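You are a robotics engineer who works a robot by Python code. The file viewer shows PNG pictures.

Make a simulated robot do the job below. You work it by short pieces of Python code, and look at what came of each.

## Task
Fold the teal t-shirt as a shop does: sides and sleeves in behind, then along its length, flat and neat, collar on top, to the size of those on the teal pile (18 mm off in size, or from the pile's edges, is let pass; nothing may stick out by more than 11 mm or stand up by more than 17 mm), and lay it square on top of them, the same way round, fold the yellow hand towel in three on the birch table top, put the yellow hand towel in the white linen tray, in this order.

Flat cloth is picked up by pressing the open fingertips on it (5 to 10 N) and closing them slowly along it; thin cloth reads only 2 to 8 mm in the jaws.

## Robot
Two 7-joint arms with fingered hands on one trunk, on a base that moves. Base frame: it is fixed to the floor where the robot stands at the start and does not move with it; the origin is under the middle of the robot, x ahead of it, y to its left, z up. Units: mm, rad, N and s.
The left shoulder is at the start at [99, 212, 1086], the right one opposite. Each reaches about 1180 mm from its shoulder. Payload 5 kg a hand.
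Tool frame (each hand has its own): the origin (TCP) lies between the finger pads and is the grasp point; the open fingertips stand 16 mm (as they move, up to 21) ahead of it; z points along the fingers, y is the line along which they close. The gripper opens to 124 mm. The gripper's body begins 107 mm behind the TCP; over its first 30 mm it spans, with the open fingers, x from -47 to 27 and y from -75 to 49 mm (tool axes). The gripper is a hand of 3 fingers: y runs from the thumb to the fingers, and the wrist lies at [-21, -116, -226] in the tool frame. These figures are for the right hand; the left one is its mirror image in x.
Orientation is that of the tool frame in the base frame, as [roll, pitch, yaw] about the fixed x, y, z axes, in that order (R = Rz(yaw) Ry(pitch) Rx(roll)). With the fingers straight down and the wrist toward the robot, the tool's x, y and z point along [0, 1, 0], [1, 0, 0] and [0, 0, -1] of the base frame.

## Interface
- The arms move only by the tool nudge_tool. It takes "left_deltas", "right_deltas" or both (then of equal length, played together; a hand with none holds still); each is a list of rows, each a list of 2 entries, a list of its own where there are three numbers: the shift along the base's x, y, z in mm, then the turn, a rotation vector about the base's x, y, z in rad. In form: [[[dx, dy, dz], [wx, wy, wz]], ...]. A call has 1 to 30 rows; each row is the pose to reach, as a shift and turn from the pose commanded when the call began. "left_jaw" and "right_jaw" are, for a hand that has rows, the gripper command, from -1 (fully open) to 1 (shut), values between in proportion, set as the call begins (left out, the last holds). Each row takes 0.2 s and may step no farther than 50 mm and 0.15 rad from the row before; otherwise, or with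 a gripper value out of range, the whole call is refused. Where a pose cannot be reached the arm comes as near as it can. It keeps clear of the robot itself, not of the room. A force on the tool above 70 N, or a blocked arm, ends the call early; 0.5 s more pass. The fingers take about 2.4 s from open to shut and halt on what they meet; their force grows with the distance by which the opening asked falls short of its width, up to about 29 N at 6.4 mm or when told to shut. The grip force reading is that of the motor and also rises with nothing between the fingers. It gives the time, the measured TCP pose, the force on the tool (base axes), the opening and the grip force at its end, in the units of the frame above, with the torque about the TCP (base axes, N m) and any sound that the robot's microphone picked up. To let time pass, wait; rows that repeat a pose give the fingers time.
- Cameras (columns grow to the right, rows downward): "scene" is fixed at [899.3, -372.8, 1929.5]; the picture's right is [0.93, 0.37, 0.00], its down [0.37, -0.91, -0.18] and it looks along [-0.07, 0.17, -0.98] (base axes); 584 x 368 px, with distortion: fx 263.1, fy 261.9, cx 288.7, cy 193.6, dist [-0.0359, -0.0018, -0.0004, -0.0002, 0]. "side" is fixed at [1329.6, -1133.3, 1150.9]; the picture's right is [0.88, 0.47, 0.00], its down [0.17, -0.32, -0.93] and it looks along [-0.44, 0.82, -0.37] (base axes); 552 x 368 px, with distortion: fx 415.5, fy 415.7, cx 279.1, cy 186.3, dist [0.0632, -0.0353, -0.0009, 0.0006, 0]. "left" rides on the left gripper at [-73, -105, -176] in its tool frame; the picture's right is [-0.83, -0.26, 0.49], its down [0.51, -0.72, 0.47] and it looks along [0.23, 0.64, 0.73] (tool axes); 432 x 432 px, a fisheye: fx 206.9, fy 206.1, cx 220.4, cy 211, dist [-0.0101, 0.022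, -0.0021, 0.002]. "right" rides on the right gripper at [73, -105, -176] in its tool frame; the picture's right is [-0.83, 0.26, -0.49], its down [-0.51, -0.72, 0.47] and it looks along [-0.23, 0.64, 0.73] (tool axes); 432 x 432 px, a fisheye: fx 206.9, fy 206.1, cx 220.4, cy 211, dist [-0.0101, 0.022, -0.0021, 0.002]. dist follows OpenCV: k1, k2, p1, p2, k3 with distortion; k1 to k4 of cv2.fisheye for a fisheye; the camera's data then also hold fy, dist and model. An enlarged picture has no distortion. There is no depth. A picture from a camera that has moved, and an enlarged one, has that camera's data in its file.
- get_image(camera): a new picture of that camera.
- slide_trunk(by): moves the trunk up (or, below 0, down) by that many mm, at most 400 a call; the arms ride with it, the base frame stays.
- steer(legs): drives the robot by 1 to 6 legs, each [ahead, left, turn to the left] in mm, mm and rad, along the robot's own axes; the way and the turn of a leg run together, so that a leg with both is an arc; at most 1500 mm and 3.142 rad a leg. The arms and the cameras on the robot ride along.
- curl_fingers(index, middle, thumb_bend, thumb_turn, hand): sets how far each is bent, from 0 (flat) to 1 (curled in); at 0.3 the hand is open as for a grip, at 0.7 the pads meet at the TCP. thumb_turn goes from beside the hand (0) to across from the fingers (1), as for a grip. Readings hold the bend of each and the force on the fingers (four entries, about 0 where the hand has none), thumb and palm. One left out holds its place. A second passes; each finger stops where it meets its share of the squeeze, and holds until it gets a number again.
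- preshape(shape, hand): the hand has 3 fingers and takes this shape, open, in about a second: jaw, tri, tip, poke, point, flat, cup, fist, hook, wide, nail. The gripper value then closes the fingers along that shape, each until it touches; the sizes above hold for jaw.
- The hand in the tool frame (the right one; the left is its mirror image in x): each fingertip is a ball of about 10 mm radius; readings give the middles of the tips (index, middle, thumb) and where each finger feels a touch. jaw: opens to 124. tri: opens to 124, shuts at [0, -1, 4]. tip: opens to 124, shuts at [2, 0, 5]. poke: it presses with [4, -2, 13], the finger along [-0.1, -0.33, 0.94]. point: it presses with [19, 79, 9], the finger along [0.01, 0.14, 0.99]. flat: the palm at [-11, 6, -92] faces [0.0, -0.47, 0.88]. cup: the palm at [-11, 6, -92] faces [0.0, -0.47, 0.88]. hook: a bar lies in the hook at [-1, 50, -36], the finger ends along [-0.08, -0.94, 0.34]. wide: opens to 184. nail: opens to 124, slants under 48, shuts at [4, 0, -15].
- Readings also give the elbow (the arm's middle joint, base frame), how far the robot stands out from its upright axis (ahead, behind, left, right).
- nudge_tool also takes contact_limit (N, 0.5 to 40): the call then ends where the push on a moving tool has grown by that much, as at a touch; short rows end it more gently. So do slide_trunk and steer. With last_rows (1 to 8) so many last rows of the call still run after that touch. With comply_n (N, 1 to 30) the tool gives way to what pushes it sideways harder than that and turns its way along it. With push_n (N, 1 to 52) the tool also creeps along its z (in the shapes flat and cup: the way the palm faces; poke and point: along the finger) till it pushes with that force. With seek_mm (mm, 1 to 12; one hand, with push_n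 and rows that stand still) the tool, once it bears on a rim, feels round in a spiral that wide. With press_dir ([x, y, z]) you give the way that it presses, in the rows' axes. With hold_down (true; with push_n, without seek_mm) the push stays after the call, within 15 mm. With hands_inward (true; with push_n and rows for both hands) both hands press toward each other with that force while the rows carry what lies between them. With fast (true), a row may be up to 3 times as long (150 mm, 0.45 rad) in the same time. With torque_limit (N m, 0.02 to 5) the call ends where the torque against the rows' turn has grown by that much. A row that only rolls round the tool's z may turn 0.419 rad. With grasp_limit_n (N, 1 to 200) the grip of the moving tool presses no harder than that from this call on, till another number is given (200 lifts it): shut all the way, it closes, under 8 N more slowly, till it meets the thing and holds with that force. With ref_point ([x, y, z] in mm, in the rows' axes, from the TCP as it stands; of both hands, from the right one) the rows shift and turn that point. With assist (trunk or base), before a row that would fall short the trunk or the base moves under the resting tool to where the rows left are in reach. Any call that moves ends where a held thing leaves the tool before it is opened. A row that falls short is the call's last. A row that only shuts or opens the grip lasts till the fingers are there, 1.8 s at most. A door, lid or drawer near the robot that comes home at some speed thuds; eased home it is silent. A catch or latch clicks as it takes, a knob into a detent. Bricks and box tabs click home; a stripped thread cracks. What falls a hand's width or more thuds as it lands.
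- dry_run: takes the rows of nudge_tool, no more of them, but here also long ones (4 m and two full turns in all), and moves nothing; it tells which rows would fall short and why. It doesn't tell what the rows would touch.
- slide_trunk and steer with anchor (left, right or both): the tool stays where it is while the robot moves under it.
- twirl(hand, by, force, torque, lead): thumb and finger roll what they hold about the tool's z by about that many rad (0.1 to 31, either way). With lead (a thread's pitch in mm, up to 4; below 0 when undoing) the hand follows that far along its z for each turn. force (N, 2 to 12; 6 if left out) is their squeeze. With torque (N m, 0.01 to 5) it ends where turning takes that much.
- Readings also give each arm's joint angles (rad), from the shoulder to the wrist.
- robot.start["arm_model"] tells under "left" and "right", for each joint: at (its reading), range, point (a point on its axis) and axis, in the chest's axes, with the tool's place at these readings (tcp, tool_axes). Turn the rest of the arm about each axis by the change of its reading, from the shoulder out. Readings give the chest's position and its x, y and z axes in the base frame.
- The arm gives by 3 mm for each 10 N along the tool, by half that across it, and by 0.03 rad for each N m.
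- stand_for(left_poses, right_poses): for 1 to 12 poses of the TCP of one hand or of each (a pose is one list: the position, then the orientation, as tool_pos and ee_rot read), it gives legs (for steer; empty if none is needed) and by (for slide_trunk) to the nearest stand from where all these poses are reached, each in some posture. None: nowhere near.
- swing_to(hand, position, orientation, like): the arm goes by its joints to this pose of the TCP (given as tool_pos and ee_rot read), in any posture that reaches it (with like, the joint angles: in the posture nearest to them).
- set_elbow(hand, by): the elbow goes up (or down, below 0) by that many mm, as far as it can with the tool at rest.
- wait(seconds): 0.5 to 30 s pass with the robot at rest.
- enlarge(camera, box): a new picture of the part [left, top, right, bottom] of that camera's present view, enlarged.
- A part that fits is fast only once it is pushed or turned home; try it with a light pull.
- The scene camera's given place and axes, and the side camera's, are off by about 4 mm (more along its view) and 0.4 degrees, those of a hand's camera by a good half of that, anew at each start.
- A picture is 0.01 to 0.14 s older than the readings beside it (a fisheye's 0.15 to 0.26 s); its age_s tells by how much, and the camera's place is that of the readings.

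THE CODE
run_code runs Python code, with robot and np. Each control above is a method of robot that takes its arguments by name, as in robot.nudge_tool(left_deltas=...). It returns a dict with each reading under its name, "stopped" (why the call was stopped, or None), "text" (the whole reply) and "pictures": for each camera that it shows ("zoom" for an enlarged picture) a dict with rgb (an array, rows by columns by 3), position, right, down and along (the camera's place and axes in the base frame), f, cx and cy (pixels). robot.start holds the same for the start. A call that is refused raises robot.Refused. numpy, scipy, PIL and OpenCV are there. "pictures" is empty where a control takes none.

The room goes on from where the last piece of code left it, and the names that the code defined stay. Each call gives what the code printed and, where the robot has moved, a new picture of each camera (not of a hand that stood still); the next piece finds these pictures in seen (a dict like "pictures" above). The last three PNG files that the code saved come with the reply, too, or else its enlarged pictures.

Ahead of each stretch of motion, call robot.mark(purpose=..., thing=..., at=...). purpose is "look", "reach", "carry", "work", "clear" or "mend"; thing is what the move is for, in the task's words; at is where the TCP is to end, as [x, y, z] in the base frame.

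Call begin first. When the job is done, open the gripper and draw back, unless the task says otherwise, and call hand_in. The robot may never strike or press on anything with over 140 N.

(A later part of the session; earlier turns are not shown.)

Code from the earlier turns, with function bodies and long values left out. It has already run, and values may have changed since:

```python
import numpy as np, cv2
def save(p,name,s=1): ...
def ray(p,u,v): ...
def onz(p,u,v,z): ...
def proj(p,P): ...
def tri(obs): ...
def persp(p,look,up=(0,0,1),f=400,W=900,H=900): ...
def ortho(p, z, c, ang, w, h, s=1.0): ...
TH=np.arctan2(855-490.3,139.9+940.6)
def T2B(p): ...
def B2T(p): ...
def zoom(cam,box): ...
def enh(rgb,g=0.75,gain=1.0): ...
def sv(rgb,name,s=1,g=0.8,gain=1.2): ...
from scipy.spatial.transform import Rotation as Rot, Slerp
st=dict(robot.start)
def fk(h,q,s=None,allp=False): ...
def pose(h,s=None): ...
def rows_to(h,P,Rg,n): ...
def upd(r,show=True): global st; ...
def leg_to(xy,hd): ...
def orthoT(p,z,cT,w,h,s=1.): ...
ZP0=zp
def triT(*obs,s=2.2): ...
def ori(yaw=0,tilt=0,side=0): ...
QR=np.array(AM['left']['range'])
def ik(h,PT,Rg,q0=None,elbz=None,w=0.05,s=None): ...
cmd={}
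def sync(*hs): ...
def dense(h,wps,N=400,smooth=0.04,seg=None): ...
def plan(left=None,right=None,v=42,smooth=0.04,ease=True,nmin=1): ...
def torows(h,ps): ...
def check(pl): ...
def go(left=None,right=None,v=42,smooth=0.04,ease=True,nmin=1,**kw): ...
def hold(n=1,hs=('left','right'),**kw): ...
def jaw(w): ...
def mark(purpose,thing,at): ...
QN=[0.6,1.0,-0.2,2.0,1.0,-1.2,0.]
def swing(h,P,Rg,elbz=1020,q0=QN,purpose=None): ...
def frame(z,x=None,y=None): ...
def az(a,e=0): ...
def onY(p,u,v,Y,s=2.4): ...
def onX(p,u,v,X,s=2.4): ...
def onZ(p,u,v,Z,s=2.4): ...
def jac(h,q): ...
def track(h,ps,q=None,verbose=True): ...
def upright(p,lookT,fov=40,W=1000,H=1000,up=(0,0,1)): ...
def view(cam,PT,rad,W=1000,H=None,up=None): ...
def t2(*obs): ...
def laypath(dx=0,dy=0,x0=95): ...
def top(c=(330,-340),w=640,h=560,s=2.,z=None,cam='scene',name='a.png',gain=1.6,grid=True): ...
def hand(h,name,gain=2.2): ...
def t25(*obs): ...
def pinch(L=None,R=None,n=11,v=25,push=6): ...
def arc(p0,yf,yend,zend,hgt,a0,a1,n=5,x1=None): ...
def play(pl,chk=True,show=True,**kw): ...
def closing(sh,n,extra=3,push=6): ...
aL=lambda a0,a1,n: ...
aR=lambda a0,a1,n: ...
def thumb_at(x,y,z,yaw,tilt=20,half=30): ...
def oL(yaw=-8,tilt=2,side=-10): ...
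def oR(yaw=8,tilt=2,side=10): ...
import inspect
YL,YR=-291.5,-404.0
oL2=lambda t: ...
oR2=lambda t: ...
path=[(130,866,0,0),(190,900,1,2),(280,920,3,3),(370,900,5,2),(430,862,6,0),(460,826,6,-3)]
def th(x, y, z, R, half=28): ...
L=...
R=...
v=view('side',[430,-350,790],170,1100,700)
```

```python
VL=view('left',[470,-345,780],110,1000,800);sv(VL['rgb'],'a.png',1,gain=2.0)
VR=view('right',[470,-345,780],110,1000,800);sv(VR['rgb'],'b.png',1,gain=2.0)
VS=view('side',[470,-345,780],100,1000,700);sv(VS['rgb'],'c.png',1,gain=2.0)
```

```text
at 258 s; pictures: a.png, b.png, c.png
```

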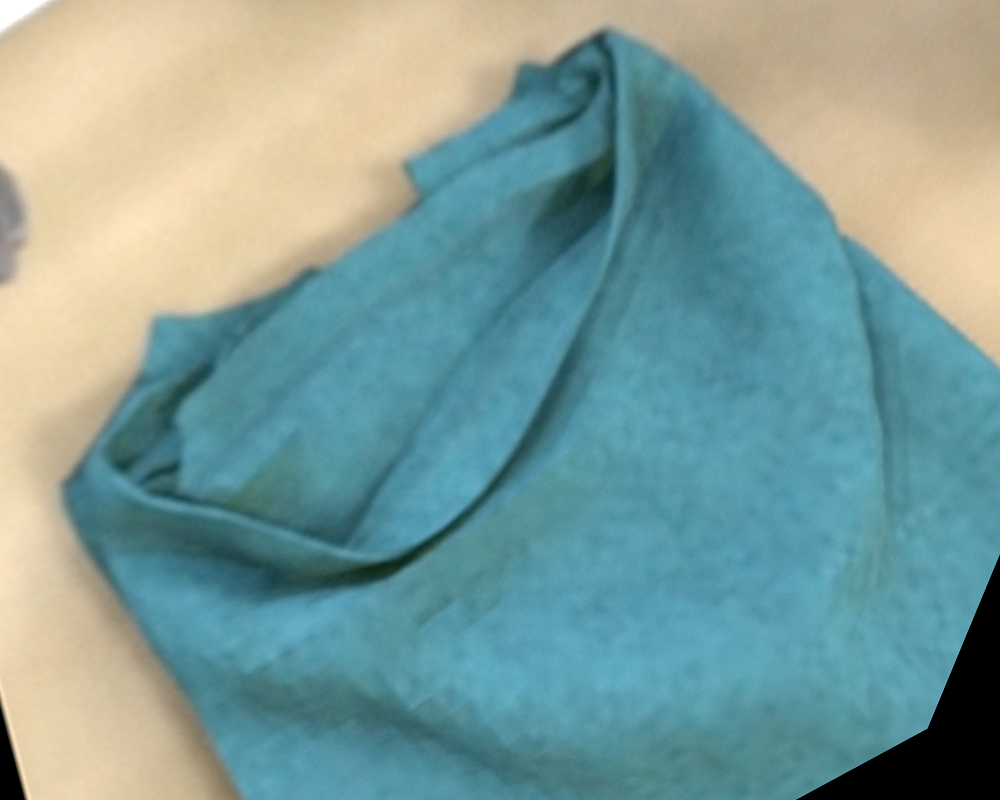

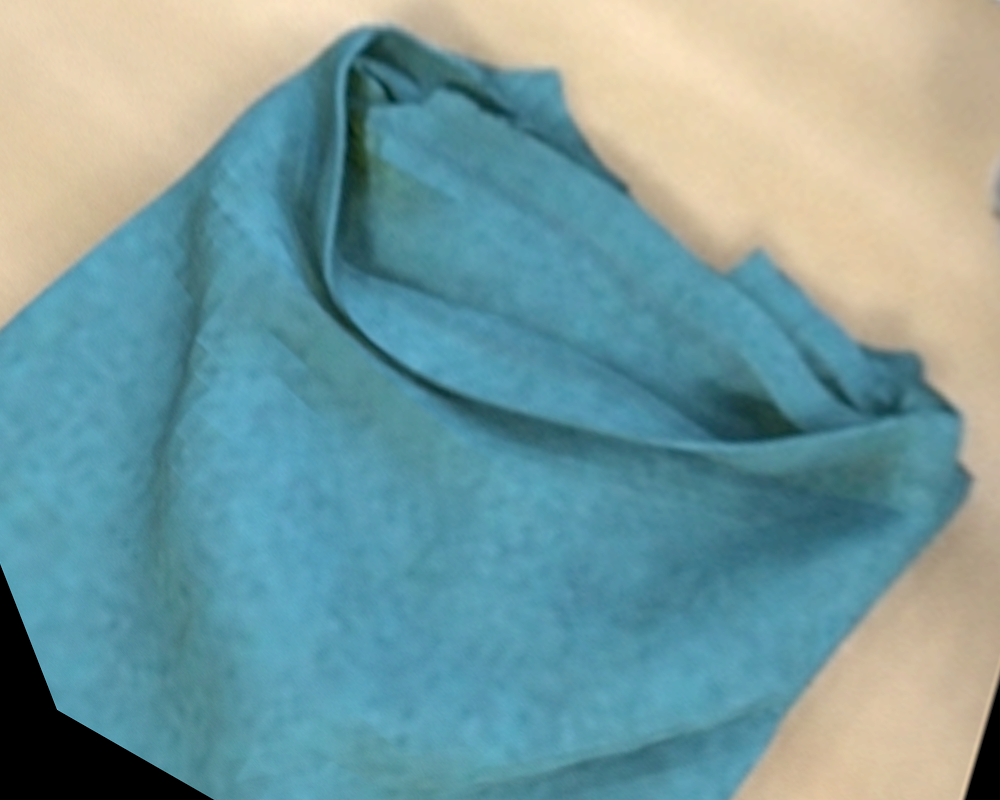

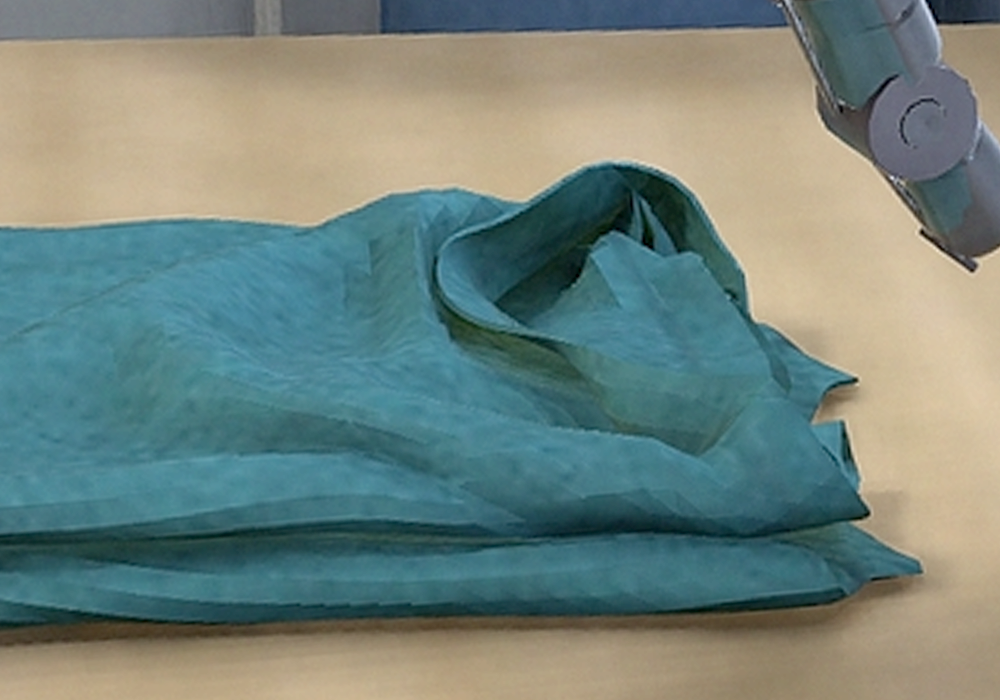

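```python
print(t2((VL,400,556),(VR,335,300),(VS,440,272)))
print(t2((VL,400,556),(VR,335,300)))
print('tip',t2((VL,155,315),(VR,556,70),(VS,857,380)))
print('rcorner',t2((VL,608,30),(VR,955,412)))
print('flapcorner',t2((VL,405,162),(VR,760,250)))
print('ltop',t2((VL,105,455),(VR,365,30)))
# dense stereo by plane sweep between the two hand cameras
def sweep(views,c,w,h,zs,s=2,win=21):
    cost=[]
    for z in zs:
        ims=[cv2.cvtColor(orthoT(v,z,c,w,h,s),cv2.COLOR_RGB2GRAY).astype(np.float32) for v in views]
        ims=[cv2.GaussianBlur(i,(0,0),1.2)-cv2.GaussianBlur(i,(0,0),6) for i in ims]
        a,b=ims[:2];f=lambda x:cv2.GaussianBlur(x,(0,0),win/2.)
        cost.append(f(a*b)/np.sqrt(f(a*a)*f(b*b)+1e-6))
    cost=np.array(cost);return np.array(zs)[cost.argmax(0)],cost.max(0)
Z,C=sweep([VL,VR],(470,-345),180,140,np.arange(762,812,1.))
np.set_printoptions(linewidth=200)
print('Y',[-345+90-u/2 for u in range(20,360,30)])
for v_ in range(10,280,20): print(540-v_/2,[int(Z[v_,u]) if C[v_,u]>0.5 else 0 for u in range(20,360,30)])
```

```text
(array([ 459.8, -305.6,  784.9]), [3.8, 3.5, 0.9])
(array([ 457.8, -307.4,  796.2]), [3.1, 3.1])
tip (array([ 549.3, -295.2,  755.8]), [2.6, 3.3, 0.7])
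rcorner (array([ 525.3, -420.7,  788. ]), [3.3, 3.3])
flapcorner (array([ 536. , -366.7,  771.8]), [3.1, 3.1])
ltop (array([ 505.6, -275.6,  807.2]), [1.9, 1.9])
Y [-265.0, -280.0, -295.0, -310.0, -325.0, -340.0, -355.0, -370.0, -385.0, -400.0, -415.0, -430.0]
535.0 [0, 0, 0, 0, 0, 0, 795, 0, 0, 0, 0, 0]
525.0 [0, 0, 0, 0, 0, 0, 810, 0, 0, 0, 0, 0]
515.0 [0, 0, 0, 0, 0, 0, 0, 0, 0, 0, 0, 0]
505.0 [0, 0, 0, 0, 0, 0, 0, 0, 0, 0, 0, 0]
495.0 [0, 787, 0, 0, 0, 0, 0, 0, 0, 808, 0, 0]
485.0 [785, 787, 786, 0, 0, 0, 0, 0, 0, 808, 0, 780]
475.0 [785, 784, 784, 0, 0, 0, 0, 0, 0, 0, 0, 780]
465.0 [785, 762, 0, 0, 0, 0, 0, 0, 0, 0, 0, 782]
455.0 [783, 0, 0, 0, 0, 0, 0, 0, 0, 0, 0, 781]
445.0 [0, 784, 0, 0, 0, 0, 0, 0, 0, 0, 0, 0]
435.0 [0, 782, 782, 0, 0, 0, 0, 0, 0, 798, 0, 0]
425.0 [0, 0, 781, 0, 0, 0, 0, 0, 0, 0, 765, 0]
415.0 [0, 0, 0, 0, 0, 0, 0, 0, 0, 780, 769, 762]
405.0 [0, 0, 0, 0, 0, 0, 0, 0, 789, 784, 0, 0]
at 258 s; pictures: none, as the robot has not moved
```

```python
oS=lambda t:ori(-14,t,-8)
L=[th(480,-300,828,oS(16)),th(436,-316,806,oS(18)),th(438,-320,783,oS(18)),th(455,-320,779,oS(18)),th(500,-320,779,oS(18)),th(532,-320,775,oS(18)),th(545,-318,785,oS(15)),th(535,-300,822,oS(8))]
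R=[([565,-455,850],oR2(8))]
mark('work','teal t-shirt',L[-1][0])
pl=plan(left=L,v=18);n=len(pl['left'])
pr=plan(right=R,v=18)['right'];pl['right']=pr+[pr[-1]]*(n-len(pr))
r=play(pl)
tp=top((420,-350),420,420,2.2,name='a.png')
VR=view('right',[470,-345,780],110,1000,800);sv(VR['rgb'],'b.png',1,gain=2.0)
VS=view('side',[430,-345,780],150,1100,600);sv(VS['rgb'],'c.png',1,gain=2.0)
```

```text
t 262.0 stopped: None
  left T [ 562.7 -306.3  846.5] F [-0.8 -0.4  0.2] w 36.5 gf 0.0 ff [0.1, 0.0, 0.0, 0.0, 0.0, 0.0] elb [  82.   55. 1020.] q [1.05, 0.45, -0.89, 1.47, 0.54, -0.93, 0.6]
  right T [ 565.9 -454.3  848.7] F [-0.3  0.3 -0.1] w 36.4 gf 0.2 ff [0.0, 0.0, 0.1, 0.0, 0.0, 0.0] elb [  87. -812. 1086.] q [1.19, 0.63, -1.13, 1.5, 0.63, -0.81, 0.83]
  | left joints allow a turn about the tool's z of: [2.269, -2.793] | right joints allow a turn about the tool's z of: [2.967, -0.524]
at 262 s; pictures: scene, right, left, side, a.png, b.png, c.png
```

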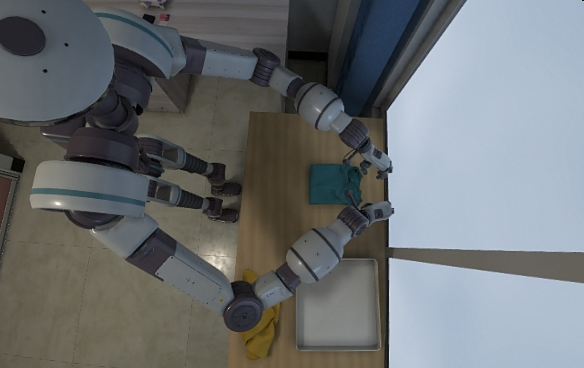

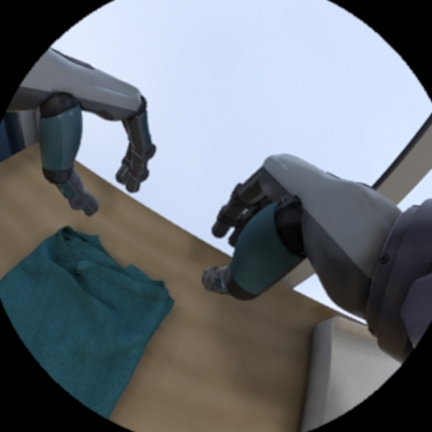

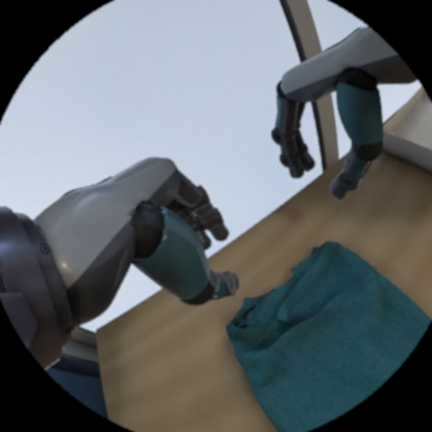

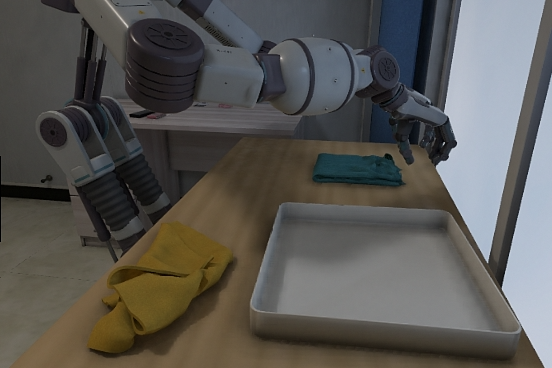

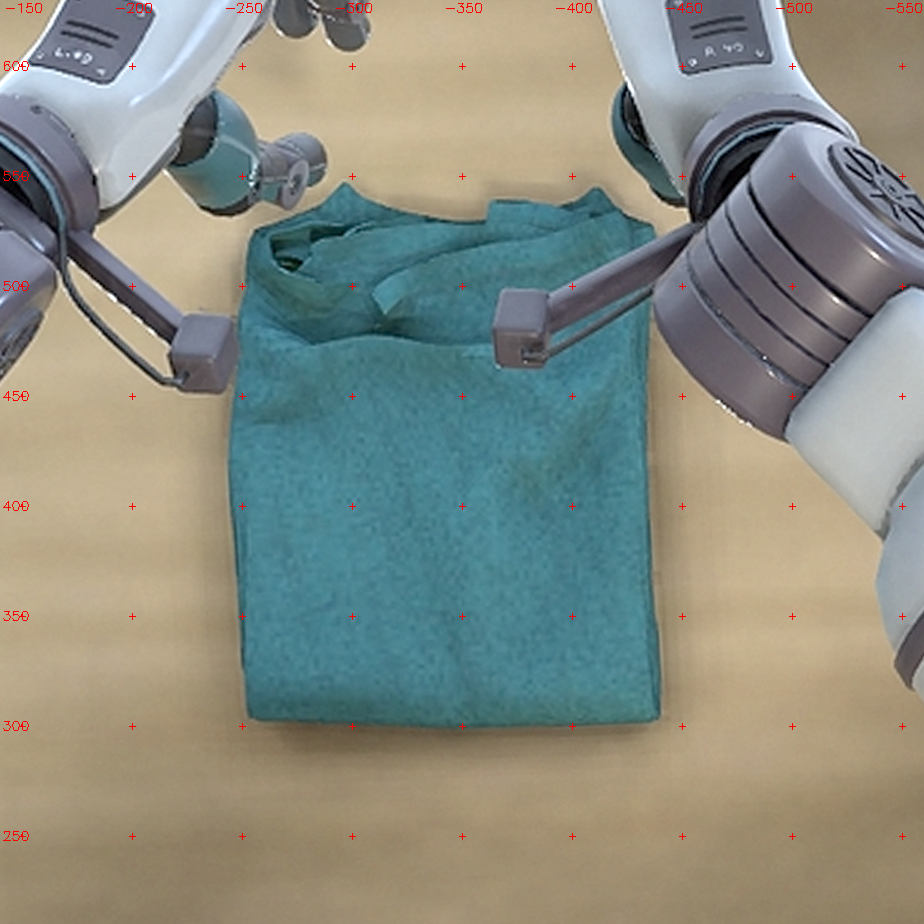

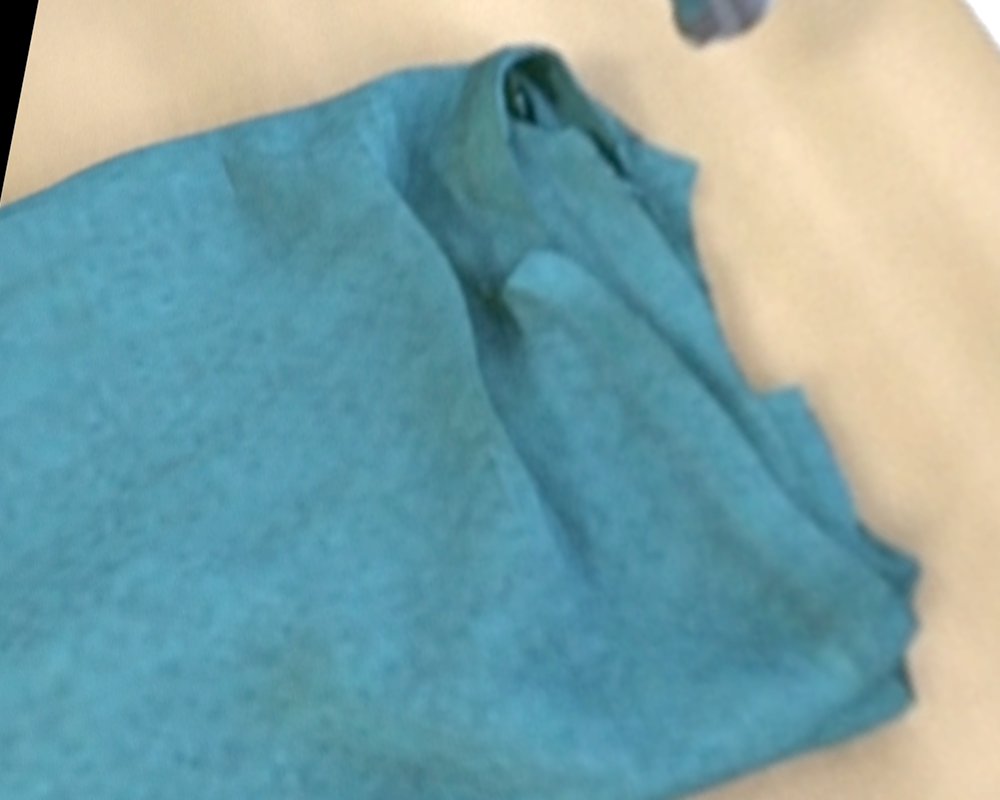

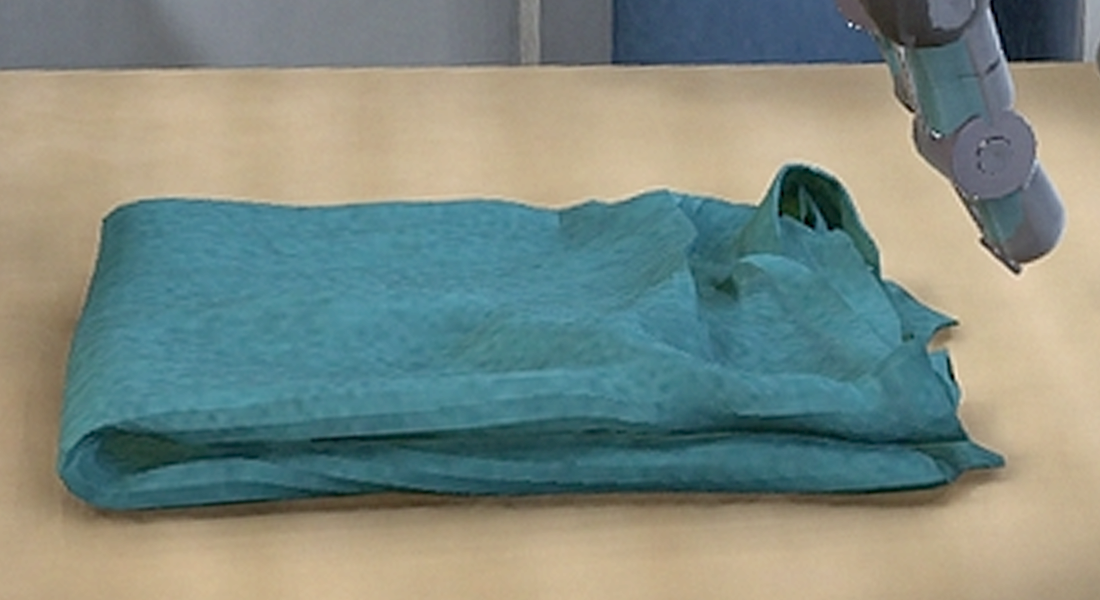

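```python
print({k:v for k,v in st.items() if not k.startswith(('left','right')) and k not in('text',)})
sv(robot.get_image(camera='side')['pictures']['side']['rgb'],'a.png',2.2,gain=1.8)
sv(ZP0['rgb'],'b.png',2,gain=2)
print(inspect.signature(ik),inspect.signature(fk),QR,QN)
```

```text
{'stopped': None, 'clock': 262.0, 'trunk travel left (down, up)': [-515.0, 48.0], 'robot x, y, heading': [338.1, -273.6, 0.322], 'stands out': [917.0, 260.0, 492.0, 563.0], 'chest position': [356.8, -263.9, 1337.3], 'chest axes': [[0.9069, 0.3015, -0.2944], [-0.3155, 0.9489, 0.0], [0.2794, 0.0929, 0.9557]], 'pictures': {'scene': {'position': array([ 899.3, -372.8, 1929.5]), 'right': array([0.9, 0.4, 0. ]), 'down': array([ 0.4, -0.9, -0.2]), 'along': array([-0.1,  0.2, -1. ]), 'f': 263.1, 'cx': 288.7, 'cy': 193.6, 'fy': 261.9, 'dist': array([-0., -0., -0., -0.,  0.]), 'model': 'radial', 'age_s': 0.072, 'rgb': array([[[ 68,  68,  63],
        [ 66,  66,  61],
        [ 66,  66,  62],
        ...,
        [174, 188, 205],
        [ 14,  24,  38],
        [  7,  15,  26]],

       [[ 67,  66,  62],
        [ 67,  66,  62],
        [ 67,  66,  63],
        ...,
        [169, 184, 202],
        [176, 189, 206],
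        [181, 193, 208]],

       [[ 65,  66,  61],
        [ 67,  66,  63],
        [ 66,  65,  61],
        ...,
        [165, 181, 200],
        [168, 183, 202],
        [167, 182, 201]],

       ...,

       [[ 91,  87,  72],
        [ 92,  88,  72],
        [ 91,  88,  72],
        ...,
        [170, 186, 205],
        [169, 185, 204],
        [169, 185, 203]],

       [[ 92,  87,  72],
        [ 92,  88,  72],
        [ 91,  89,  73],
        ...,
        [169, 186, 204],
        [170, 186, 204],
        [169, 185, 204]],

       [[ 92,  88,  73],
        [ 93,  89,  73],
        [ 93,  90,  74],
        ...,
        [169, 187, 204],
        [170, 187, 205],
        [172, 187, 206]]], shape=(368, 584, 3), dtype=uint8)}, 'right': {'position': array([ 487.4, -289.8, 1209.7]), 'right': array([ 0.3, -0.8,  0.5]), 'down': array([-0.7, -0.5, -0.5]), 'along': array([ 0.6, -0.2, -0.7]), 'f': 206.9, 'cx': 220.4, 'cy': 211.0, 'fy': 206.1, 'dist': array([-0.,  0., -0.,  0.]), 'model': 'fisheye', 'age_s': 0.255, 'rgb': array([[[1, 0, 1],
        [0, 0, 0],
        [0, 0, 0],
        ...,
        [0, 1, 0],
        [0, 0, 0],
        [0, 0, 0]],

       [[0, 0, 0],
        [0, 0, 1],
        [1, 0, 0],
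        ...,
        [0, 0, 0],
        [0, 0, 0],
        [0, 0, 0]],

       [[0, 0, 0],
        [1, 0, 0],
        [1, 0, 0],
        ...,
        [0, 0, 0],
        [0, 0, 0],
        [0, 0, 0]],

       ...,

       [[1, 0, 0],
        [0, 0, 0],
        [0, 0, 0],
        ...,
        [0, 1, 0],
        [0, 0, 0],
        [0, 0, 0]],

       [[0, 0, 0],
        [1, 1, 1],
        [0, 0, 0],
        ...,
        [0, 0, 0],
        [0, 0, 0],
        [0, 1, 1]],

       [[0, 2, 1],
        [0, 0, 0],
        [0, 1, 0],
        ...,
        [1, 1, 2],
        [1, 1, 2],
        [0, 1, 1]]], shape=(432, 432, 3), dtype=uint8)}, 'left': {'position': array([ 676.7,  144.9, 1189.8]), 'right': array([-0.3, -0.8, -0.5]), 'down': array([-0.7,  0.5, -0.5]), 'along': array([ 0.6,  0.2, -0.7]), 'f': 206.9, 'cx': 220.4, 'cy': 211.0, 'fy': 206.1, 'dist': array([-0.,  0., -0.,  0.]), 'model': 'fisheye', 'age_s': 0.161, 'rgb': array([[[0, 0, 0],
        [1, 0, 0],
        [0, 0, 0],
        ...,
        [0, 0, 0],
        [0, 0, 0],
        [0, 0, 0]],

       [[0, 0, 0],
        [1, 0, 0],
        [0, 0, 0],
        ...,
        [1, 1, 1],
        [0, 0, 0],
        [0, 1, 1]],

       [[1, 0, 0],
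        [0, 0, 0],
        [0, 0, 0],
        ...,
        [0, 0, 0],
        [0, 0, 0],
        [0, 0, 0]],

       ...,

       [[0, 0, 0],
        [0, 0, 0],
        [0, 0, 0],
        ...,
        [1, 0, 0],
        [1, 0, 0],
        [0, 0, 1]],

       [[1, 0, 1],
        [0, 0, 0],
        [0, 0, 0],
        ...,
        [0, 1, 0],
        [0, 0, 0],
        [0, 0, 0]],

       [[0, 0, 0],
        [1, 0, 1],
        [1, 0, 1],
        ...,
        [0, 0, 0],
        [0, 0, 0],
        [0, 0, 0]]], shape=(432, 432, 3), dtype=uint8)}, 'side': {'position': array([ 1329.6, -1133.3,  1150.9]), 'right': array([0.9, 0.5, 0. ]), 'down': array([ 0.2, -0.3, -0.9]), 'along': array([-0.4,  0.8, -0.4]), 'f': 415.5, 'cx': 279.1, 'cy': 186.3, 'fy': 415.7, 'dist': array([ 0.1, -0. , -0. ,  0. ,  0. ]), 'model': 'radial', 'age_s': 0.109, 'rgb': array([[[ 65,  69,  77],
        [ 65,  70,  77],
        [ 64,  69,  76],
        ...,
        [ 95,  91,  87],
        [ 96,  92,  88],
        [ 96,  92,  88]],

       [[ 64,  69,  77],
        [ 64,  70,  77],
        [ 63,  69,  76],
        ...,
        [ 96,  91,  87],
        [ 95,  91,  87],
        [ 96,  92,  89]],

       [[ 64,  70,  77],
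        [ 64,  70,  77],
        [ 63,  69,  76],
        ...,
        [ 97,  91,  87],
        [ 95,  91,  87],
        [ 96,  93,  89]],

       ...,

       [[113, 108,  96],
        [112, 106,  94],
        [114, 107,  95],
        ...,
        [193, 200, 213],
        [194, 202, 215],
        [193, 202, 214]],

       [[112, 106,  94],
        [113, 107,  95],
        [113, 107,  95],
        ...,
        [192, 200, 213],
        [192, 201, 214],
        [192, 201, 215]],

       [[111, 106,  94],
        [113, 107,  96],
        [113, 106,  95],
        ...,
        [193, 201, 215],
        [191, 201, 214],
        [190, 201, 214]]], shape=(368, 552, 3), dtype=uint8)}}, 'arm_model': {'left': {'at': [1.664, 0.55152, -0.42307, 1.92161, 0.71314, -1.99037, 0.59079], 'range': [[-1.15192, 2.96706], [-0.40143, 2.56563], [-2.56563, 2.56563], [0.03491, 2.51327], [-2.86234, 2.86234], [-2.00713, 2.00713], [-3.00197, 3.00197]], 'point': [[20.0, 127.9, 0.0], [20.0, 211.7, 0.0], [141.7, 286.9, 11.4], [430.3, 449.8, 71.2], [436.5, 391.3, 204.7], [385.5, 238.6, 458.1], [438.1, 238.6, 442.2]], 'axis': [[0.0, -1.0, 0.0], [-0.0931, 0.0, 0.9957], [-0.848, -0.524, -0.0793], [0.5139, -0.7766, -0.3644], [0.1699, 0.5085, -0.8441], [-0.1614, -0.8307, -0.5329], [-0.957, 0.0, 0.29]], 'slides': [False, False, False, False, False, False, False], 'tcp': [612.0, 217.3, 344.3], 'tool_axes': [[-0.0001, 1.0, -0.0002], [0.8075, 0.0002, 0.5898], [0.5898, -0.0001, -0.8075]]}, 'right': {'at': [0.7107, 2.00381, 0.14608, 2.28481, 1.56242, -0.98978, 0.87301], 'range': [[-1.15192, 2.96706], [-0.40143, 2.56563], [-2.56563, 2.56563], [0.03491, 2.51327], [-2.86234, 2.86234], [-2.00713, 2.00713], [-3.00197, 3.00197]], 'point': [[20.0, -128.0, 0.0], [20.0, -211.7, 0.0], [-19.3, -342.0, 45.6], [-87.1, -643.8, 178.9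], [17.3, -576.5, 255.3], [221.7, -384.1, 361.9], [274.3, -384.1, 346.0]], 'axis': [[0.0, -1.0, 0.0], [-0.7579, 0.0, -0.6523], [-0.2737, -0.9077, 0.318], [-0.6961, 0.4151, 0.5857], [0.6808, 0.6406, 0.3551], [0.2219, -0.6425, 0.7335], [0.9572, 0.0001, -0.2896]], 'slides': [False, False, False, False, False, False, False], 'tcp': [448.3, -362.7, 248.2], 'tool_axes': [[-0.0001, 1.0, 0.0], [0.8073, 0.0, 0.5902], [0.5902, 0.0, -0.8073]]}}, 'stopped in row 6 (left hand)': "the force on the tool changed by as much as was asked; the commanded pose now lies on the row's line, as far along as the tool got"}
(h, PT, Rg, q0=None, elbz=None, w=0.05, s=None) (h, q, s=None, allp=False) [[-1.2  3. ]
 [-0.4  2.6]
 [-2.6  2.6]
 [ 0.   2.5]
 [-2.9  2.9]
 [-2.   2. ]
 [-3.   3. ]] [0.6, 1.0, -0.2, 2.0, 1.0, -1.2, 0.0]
at 262 s; pictures: a.png, b.png
```

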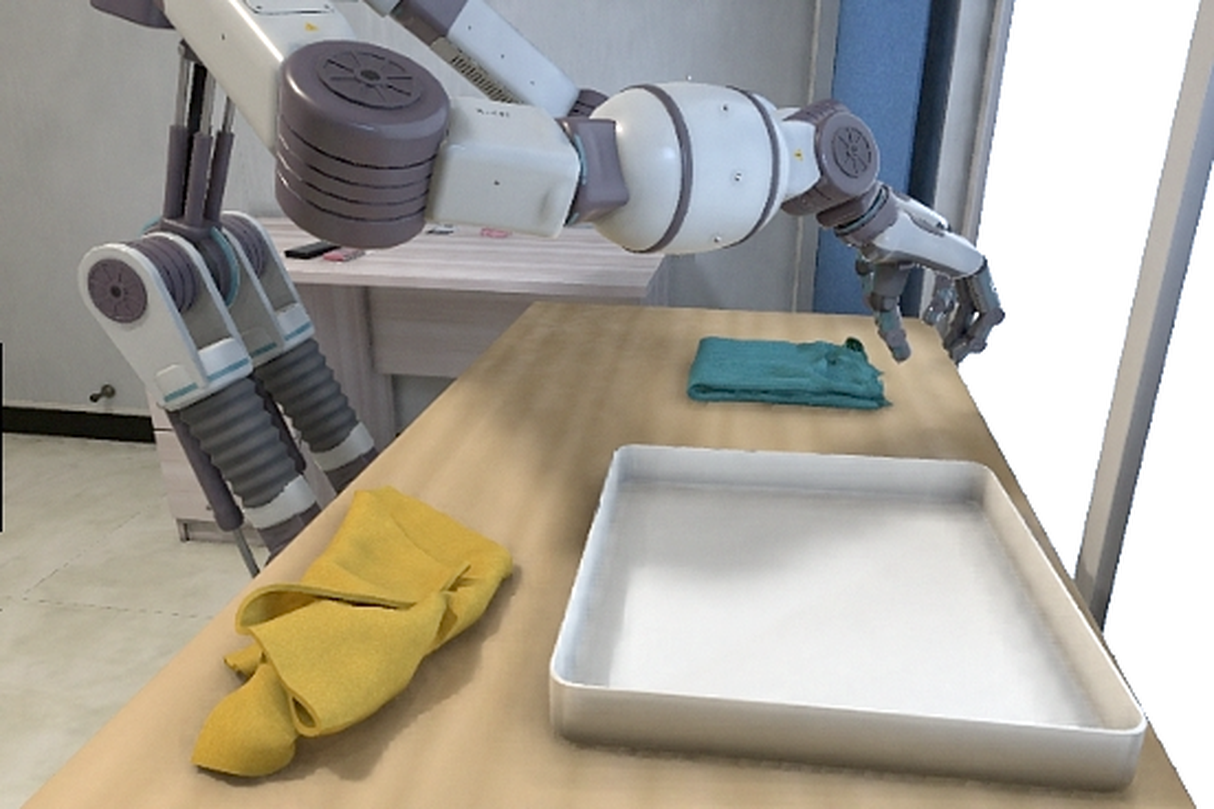

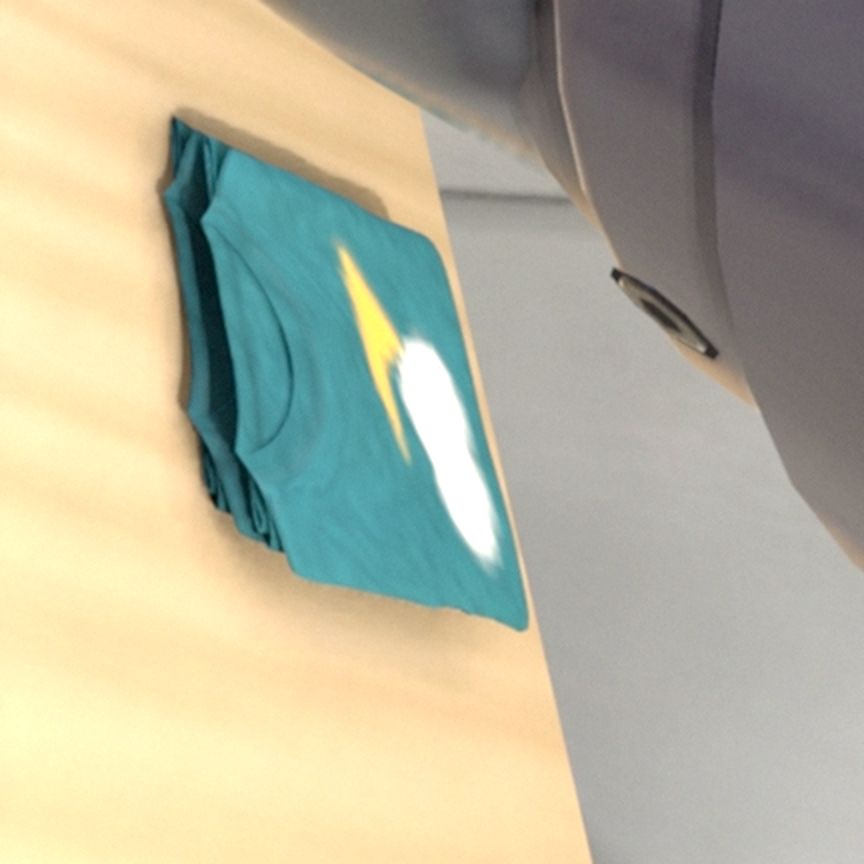

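```python
st.pop('pictures',None)
def emu(stand,hd_deg):
    # map a T-frame pose at a hypothetical stand into the present robot frame
    x,y,h=st['robot x, y, heading'];c0=B2T([x,y,0])[:2];h0=h-TH
    a=h0-np.radians(hd_deg);Rz=Rot.from_euler('z',a)
    f=lambda P,R:(np.r_[c0,0]+Rz.apply(np.array(P,float)-np.r_[stand,0]),Rz*R)
    g=lambda P:np.r_[stand,0]+Rz.inv().apply(np.array(P,float)-np.r_[c0,0])
    return f,g
def interp(wps,n=8):
    out=[]
    for (p0,r0),(p1,r1) in zip(wps[:-1],wps[1:]):
        sl=Slerp([0,1],Rot.concatenate([r0,r1]))
        out+=[(np.array(p0,float)+(np.array(p1,float)-np.array(p0,float))*t,sl(t)) for t in np.linspace(0,1,n+1)[1:]]
    return out
for stand,hd in(((-300,-1200),-45),((-280,-1150),-55),((-280,-1250),-50),((-260,-1100),-60),((-260,-1200),-65)):
    f,g=emu(stand,hd);print('stand',stand,hd)
    for h,X,yw,sd in(('left',350,-8,-10),('right',216,8,10)):
        w=[(cmd[h][0],cmd[h][1]),([450,-345+(X-283),1080],ori(yw,0,sd))]+[f([X,Y,z],ori(-90+yw,t,sd)) for Y,z,t in((-1750,1080,10),(-1720,1000,15),(-1620,930,30),(-1540,830,42))]
        o=track(h,interp(w),verbose=False)
        for k in(15,31,39):print('  ',h,np.round(o[k][0],2).tolist(),'err',round(o[k][1]),'elb',g(o[k][2]).round(),'wr',g(o[k][3]).round())
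```

```text
stand (-300, -1200) -45
   left [1.33, 0.47, -0.72, 1.34, 1.38, -1.24, -0.34] err 0 elb [  294. -1212.  1130.] wr [  431. -1608.  1275.]
   left [0.8, 0.65, -0.46, 1.54, 1.67, -0.91, -0.81] err 0 elb [  230. -1034.  1006.] wr [  439. -1421.  1061.]
   left [0.53, 0.59, -0.23, 1.44, 1.97, -0.96, -1.32] err 0 elb [ 153. -984.  948.] wr [  442. -1318.   915.]
   right [1.43, 0.44, -1.17, 1.87, 0.36, -1.91, 1.7] err 0 elb [ -251. -1789.  1155.] wr [  135. -1608.  1275.]
   right [1.28, 0.26, -1.55, 1.85, -0.16, -2.01, 1.92] err 10 elb [ -204. -1715.  1070.] wr [  127. -1421.  1061.]
   right [1.01, 0.1, -1.59, 1.62, -0.63, -2.01, 1.86] err 6 elb [ -210. -1605.   966.] wr [  124. -1318.   915.]
stand (-280, -1150) -55
   left [1.28, 0.61, -0.66, 1.39, 1.35, -1.21, -0.26] err 0 elb [  330. -1202.  1129.] wr [  431. -1608.  1275.]
   left [0.69, 0.77, -0.38, 1.62, 1.66, -0.8, -0.73] err 0 elb [  280. -1009.  1019.] wr [  439. -1421.  1061.]
   left [0.39, 0.65, -0.12, 1.52, 2.0, -0.84, -1.3] err 0 elb [ 193. -954.  952.] wr [  442. -1318.   915.]
   right [1.46, 0.32, -1.19, 1.76, 0.36, -1.78, 1.6] err 0 elb [ -277. -1724.  1159.] wr [  135. -1608.  1275.]
   right [1.3, 0.19, -1.57, 1.8, -0.17, -1.9, 1.86] err 0 elb [ -244. -1662.  1073.] wr [  127. -1421.  1061.]
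   right [1.18, 0.04, -1.8, 1.6, -0.42, -1.99, 1.99] err 0 elb [ -208. -1593.  1019.] wr [  124. -1318.   915.]
stand (-280, -1250) -50
   left [1.2, 0.68, -0.64, 1.58, 1.4, -1.23, -0.24] err 0 elb [  335. -1206.  1116.] wr [  431. -1608.  1275.]
   left [0.59, 0.84, -0.34, 1.72, 1.75, -0.82, -0.79] err 0 elb [  259. -1017.  1026.] wr [  439. -1421.  1061.]
   left [0.3, 0.7, -0.09, 1.58, 2.07, -0.91, -1.35] err 0 elb [ 167. -974.  962.] wr [  442. -1318.   915.]
   right [1.43, 0.32, -1.22, 1.93, 0.34, -1.98, 1.73] err 0 elb [ -233. -1818.  1146.] wr [  135. -1608.  1275.]
   right [1.25, 0.14, -1.61, 1.87, -0.2, -2.01, 1.9] err 26 elb [ -187. -1733.  1053.] wr [  127. -1420.  1062.]
   right [0.89, 0.01, -1.58, 1.62, -0.79, -2.01, 1.76] err 2 elb [ -219. -1598.   933.] wr [  124. -1318.   915.]
stand (-260, -1100) -60
   left [1.28, 0.63, -0.64, 1.37, 1.32, -1.19, -0.22] err 0 elb [  348. -1197.  1132.] wr [  431. -1608.  1275.]
   left [0.68, 0.8, -0.37, 1.62, 1.62, -0.73, -0.66] err 0 elb [ 314. -998. 1024.] wr [  439. -1421.  1061.]
   left [0.36, 0.65, -0.09, 1.54, 1.98, -0.76, -1.27] err 0 elb [ 224. -934.  951.] wr [  442. -1318.   915.]
   right [1.48, 0.28, -1.19, 1.68, 0.37, -1.68, 1.52] err 0 elb [ -289. -1669.  1164.] wr [  135. -1608.  1275.]
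   right [1.29, 0.2, -1.55, 1.77, -0.18, -1.79, 1.8] err 0 elb [ -272. -1614.  1072.] wr [  127. -1421.  1061.]
   right [1.17, 0.07, -1.78, 1.61, -0.47, -1.88, 1.95] err 0 elb [ -239. -1552.  1017.] wr [  124. -1318.   915.]
stand (-260, -1200) -65
   left [1.04, 0.94, -0.51, 1.68, 1.42, -1.14, -0.13] err 0 elb [  387. -1190.  1135.] wr [  431. -1608.  1275.]
   left [0.24, 1.04, -0.09, 1.82, 1.85, -0.59, -0.77] err 0 elb [ 333. -991. 1084.] wr [  439. -1421.  1061.]
   left [0.0, 0.7, 0.2, 1.69, 2.12, -0.79, -1.37] err 0 elb [ 207. -948.  977.] wr [  442. -1318.   915.]
   right [1.47, 0.13, -1.27, 1.78, 0.34, -1.82, 1.61] err 0 elb [ -270. -1739.  1154.] wr [  135. -1608.  1275.]
   right [1.31, 0.01, -1.69, 1.8, -0.16, -1.94, 1.87] err 0 elb [ -235. -1676.  1073.] wr [  127. -1421.  1061.]
   right [1.17, -0.13, -1.93, 1.59, -0.42, -2.01, 2.0] err 3 elb [ -199. -1603.  1018.] wr [  124. -1318.   915.]
at 262 s; pictures: none, as the robot has not moved
```

```python
pL=lambda t:ori(-18,t,-5);pR=lambda t:ori(18,t,5)
GL=th(486,-273,769,pL(-7),half=35);GR=th(489,-412,767,pR(-7),half=35)
for (P,R_),sx in((GL,-1),(GR,1)):
    M=Rot.from_euler('z',-TH)*R_
    print(np.round(P,1),'index',(P+M.apply([8*sx,35,5])).round(),'middle',(P+M.apply([-16*sx,35,5])).round(),'nails z',(P+M.apply([8*sx,38,21]))[2].round(1),(P+M.apply([-16*sx,38,21]))[2].round(1))
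up_=lambda G,d:(np.array(G[0])+[0,0,d],G[1])
mark('reach','teal t-shirt',GL[0])
go(left=[up_(GL,48),up_(GL,22),up_(GL,2)],right=[up_(GR,48),up_(GR,22),up_(GR,2)],v=22,left_jaw=jaw(50),right_jaw=jaw(50),show=False)
print([(h,st[h+'_force'],st[h+'_fingertips']) for h in('left','right')])
hold(3,push_n=6,show=False);print('touch',[(h,B2T(pose(h)[0]).round(1).tolist(),st[h+'_finger forces'],st[h+'_force'],st[h+'_fingertips']) for h in('left','right')])
hand('left','a.png');hand('right','b.png')
VS=view('side',[500,-345,790],110,1100,700);sv(VS['rgb'],'c.png',1,gain=2.0)
```

```text
[ 519.6 -283.6  784.6] index [ 550. -302.  776.] middle [ 557. -279.  774.] nails z 759.9 757.9
[ 522.6 -401.4  782.6] index [ 553. -383.  774.] middle [ 560. -406.  772.] nails z 757.9 755.9
[('left', [-0.4, 0.2, -0.3], [[-9.3, 34.3, 4.7], [15.8, 35.2, 4.4], [0.0, -36.2, 3.9]]), ('right', [-0.1, -0.2, 0.7], [[8.4, 35.4, 6.0], [-14.9, 33.8, 5.2], [0.3, -35.7, 3.4]])]
touch [('left', [518.1, -283.5, 780.4], [0.1, 1.6, 0.1, 0.0, 0.0, 0.0], [1.6, -0.1, 3.0], [[-9.3, 34.3, 4.7], [15.8, 35.2, 4.4], [0.0, -36.2, 3.9]]), ('right', [522.8, -401.9, 780.2], [0.0, 3.8, 0.1, 0.0, 0.1, 0.0], [1.4, 0.3, 4.9], [[8.4, 35.4, 6.0], [-15.3, 34.1, 3.4], [0.3, -35.7, 3.4]])]
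at 266 s; pictures: scene, right, left, side, a.png, b.png, c.png
```

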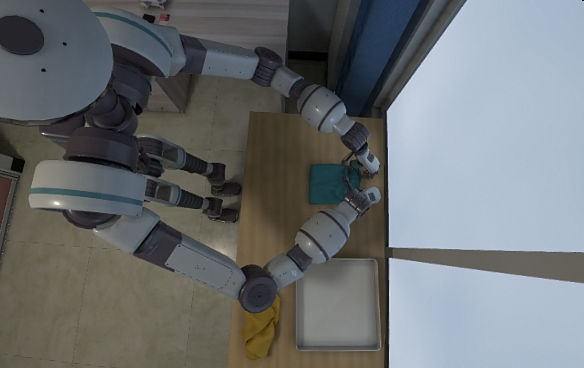

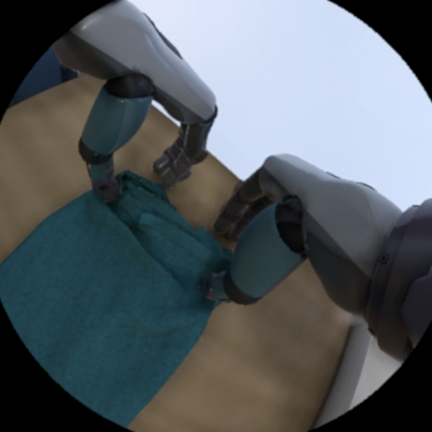

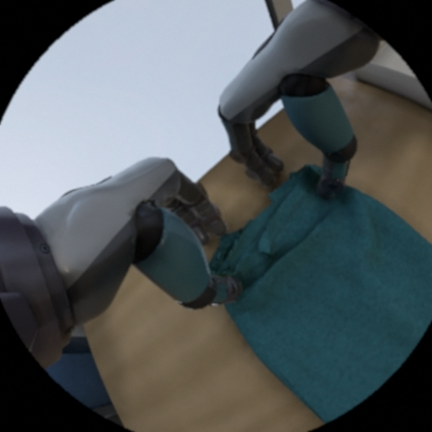

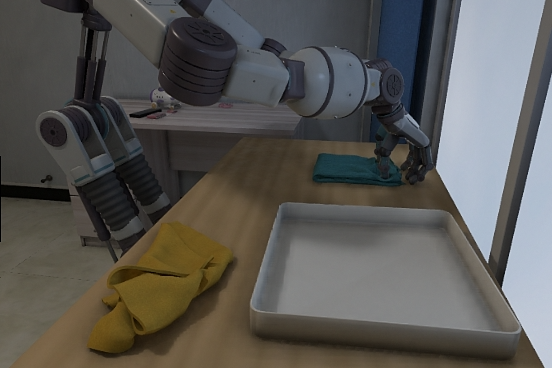

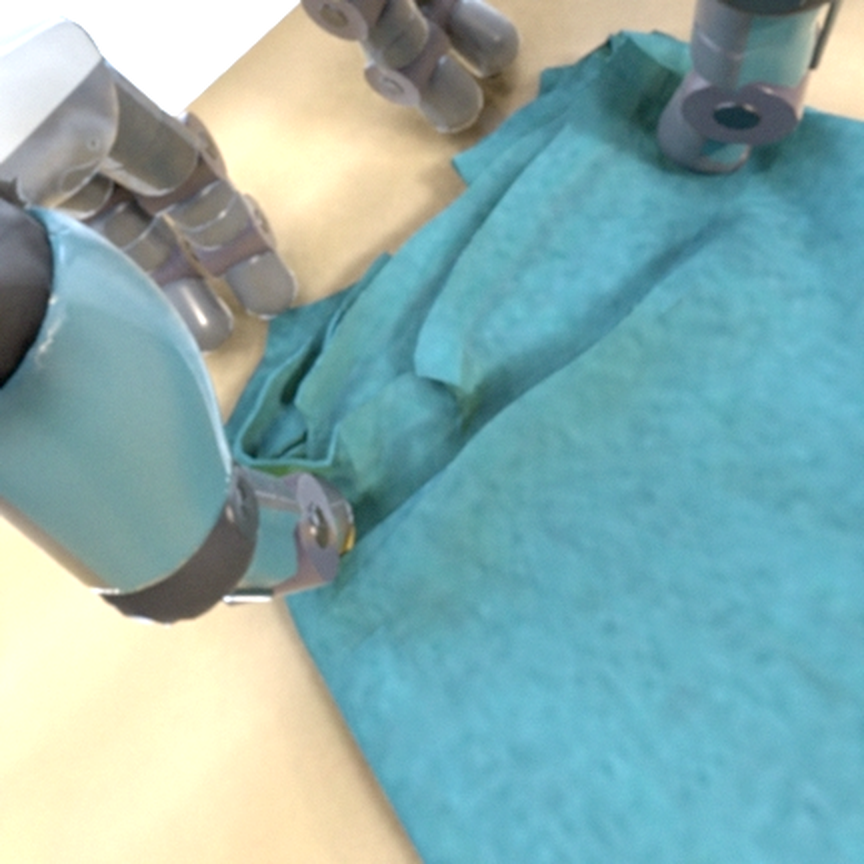

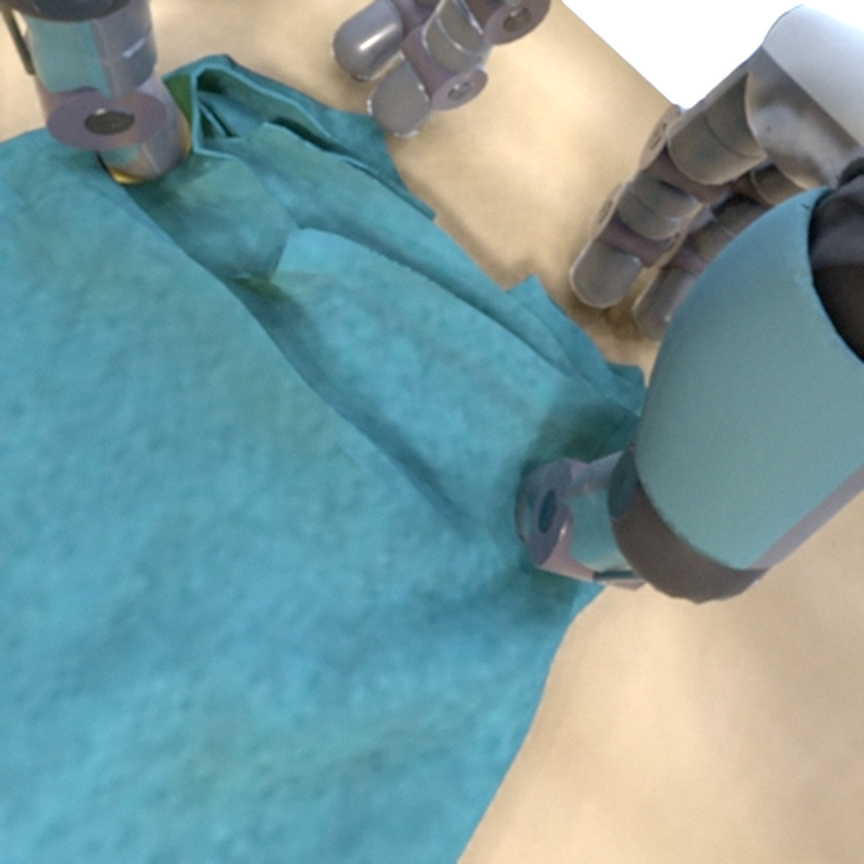

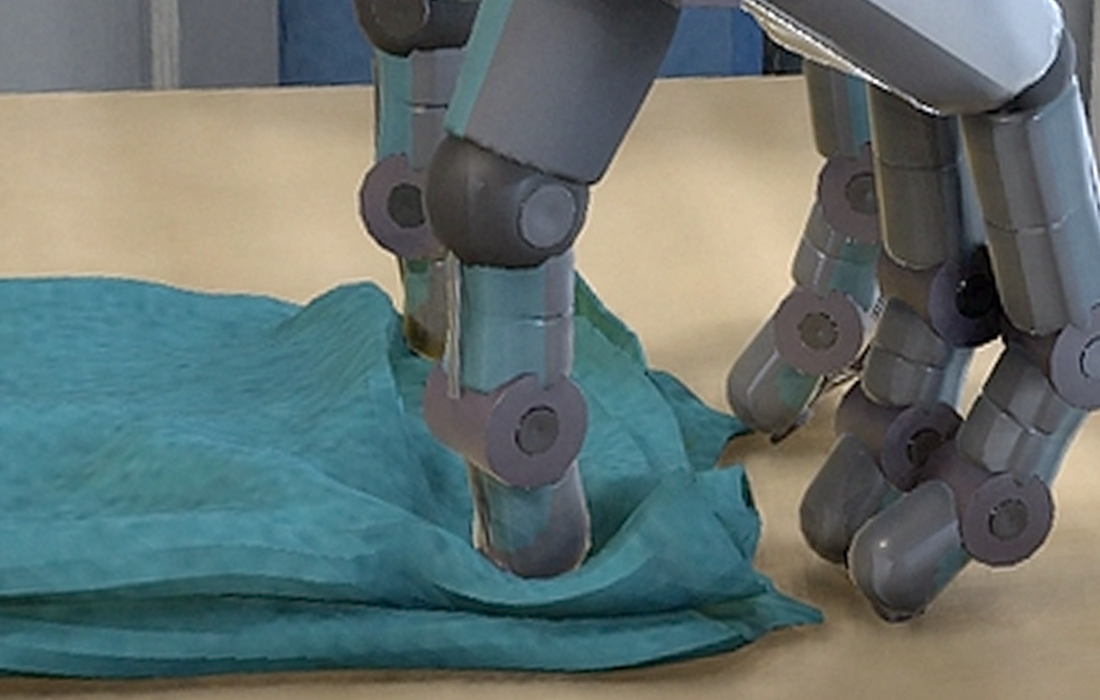

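```python
mark('work','teal t-shirt',[499,-277,781])
n=11;pl={}
for h,yw,f in(('left',-18,pL),('right',18,pR)):
    p=cmd[h][0];d=-az(yw)*21
    pl[h]=[(p+np.array([d[0],d[1],0])*min(1,k/n),f(-7-3*min(1,k/n))) for k in range(1,n+4)]
r=play(pl,chk=False,left_jaw=1,right_jaw=1,push_n=6)
print([st[h+'_fingertips'] for h in('left','right')])
hand('left','a.png');hand('right','b.png')
VS=view('side',[500,-345,790],110,1100,700);sv(VS['rgb'],'c.png',1,gain=2.0)
```

```text
t 268.9 stopped: None
  left T [ 497.6 -278.2  778.5] F [ 1.  -0.8  6.3] w 0.0 gf 28.7 ff [0.0, 0.0, 0.0, 0.0, 0.0, 0.0] elb [  88.   53. 1030.] q [1.07, 0.46, -0.96, 1.4, 0.74, -1.13, 0.46]
  right T [ 500.7 -406.5  779. ] F [-0.9  2.8  5.7] w 0.1 gf 28.8 ff [0.0, 0.0, 0.0, 0.1, 0.0, 0.0] elb [ 120. -764. 1090.] q [1.25, 0.52, -1.27, 1.39, 0.88, -1.0, 0.59]
  | left joints allow a turn about the tool's z of: [1.745, -1.222] | right joints allow a turn about the tool's z of: [1.745, -1.745]
[[[-6.9, 9.5, 5.1], [15.6, 5.8, 5.5], [-1.7, -15.2, 2.5]], [[8.0, 2.9, 4.6], [-17.5, 3.1, 5.2], [0.4, -17.0, 4.0]]]
at 269 s; pictures: scene, right, left, side, a.png, b.png, c.png
```

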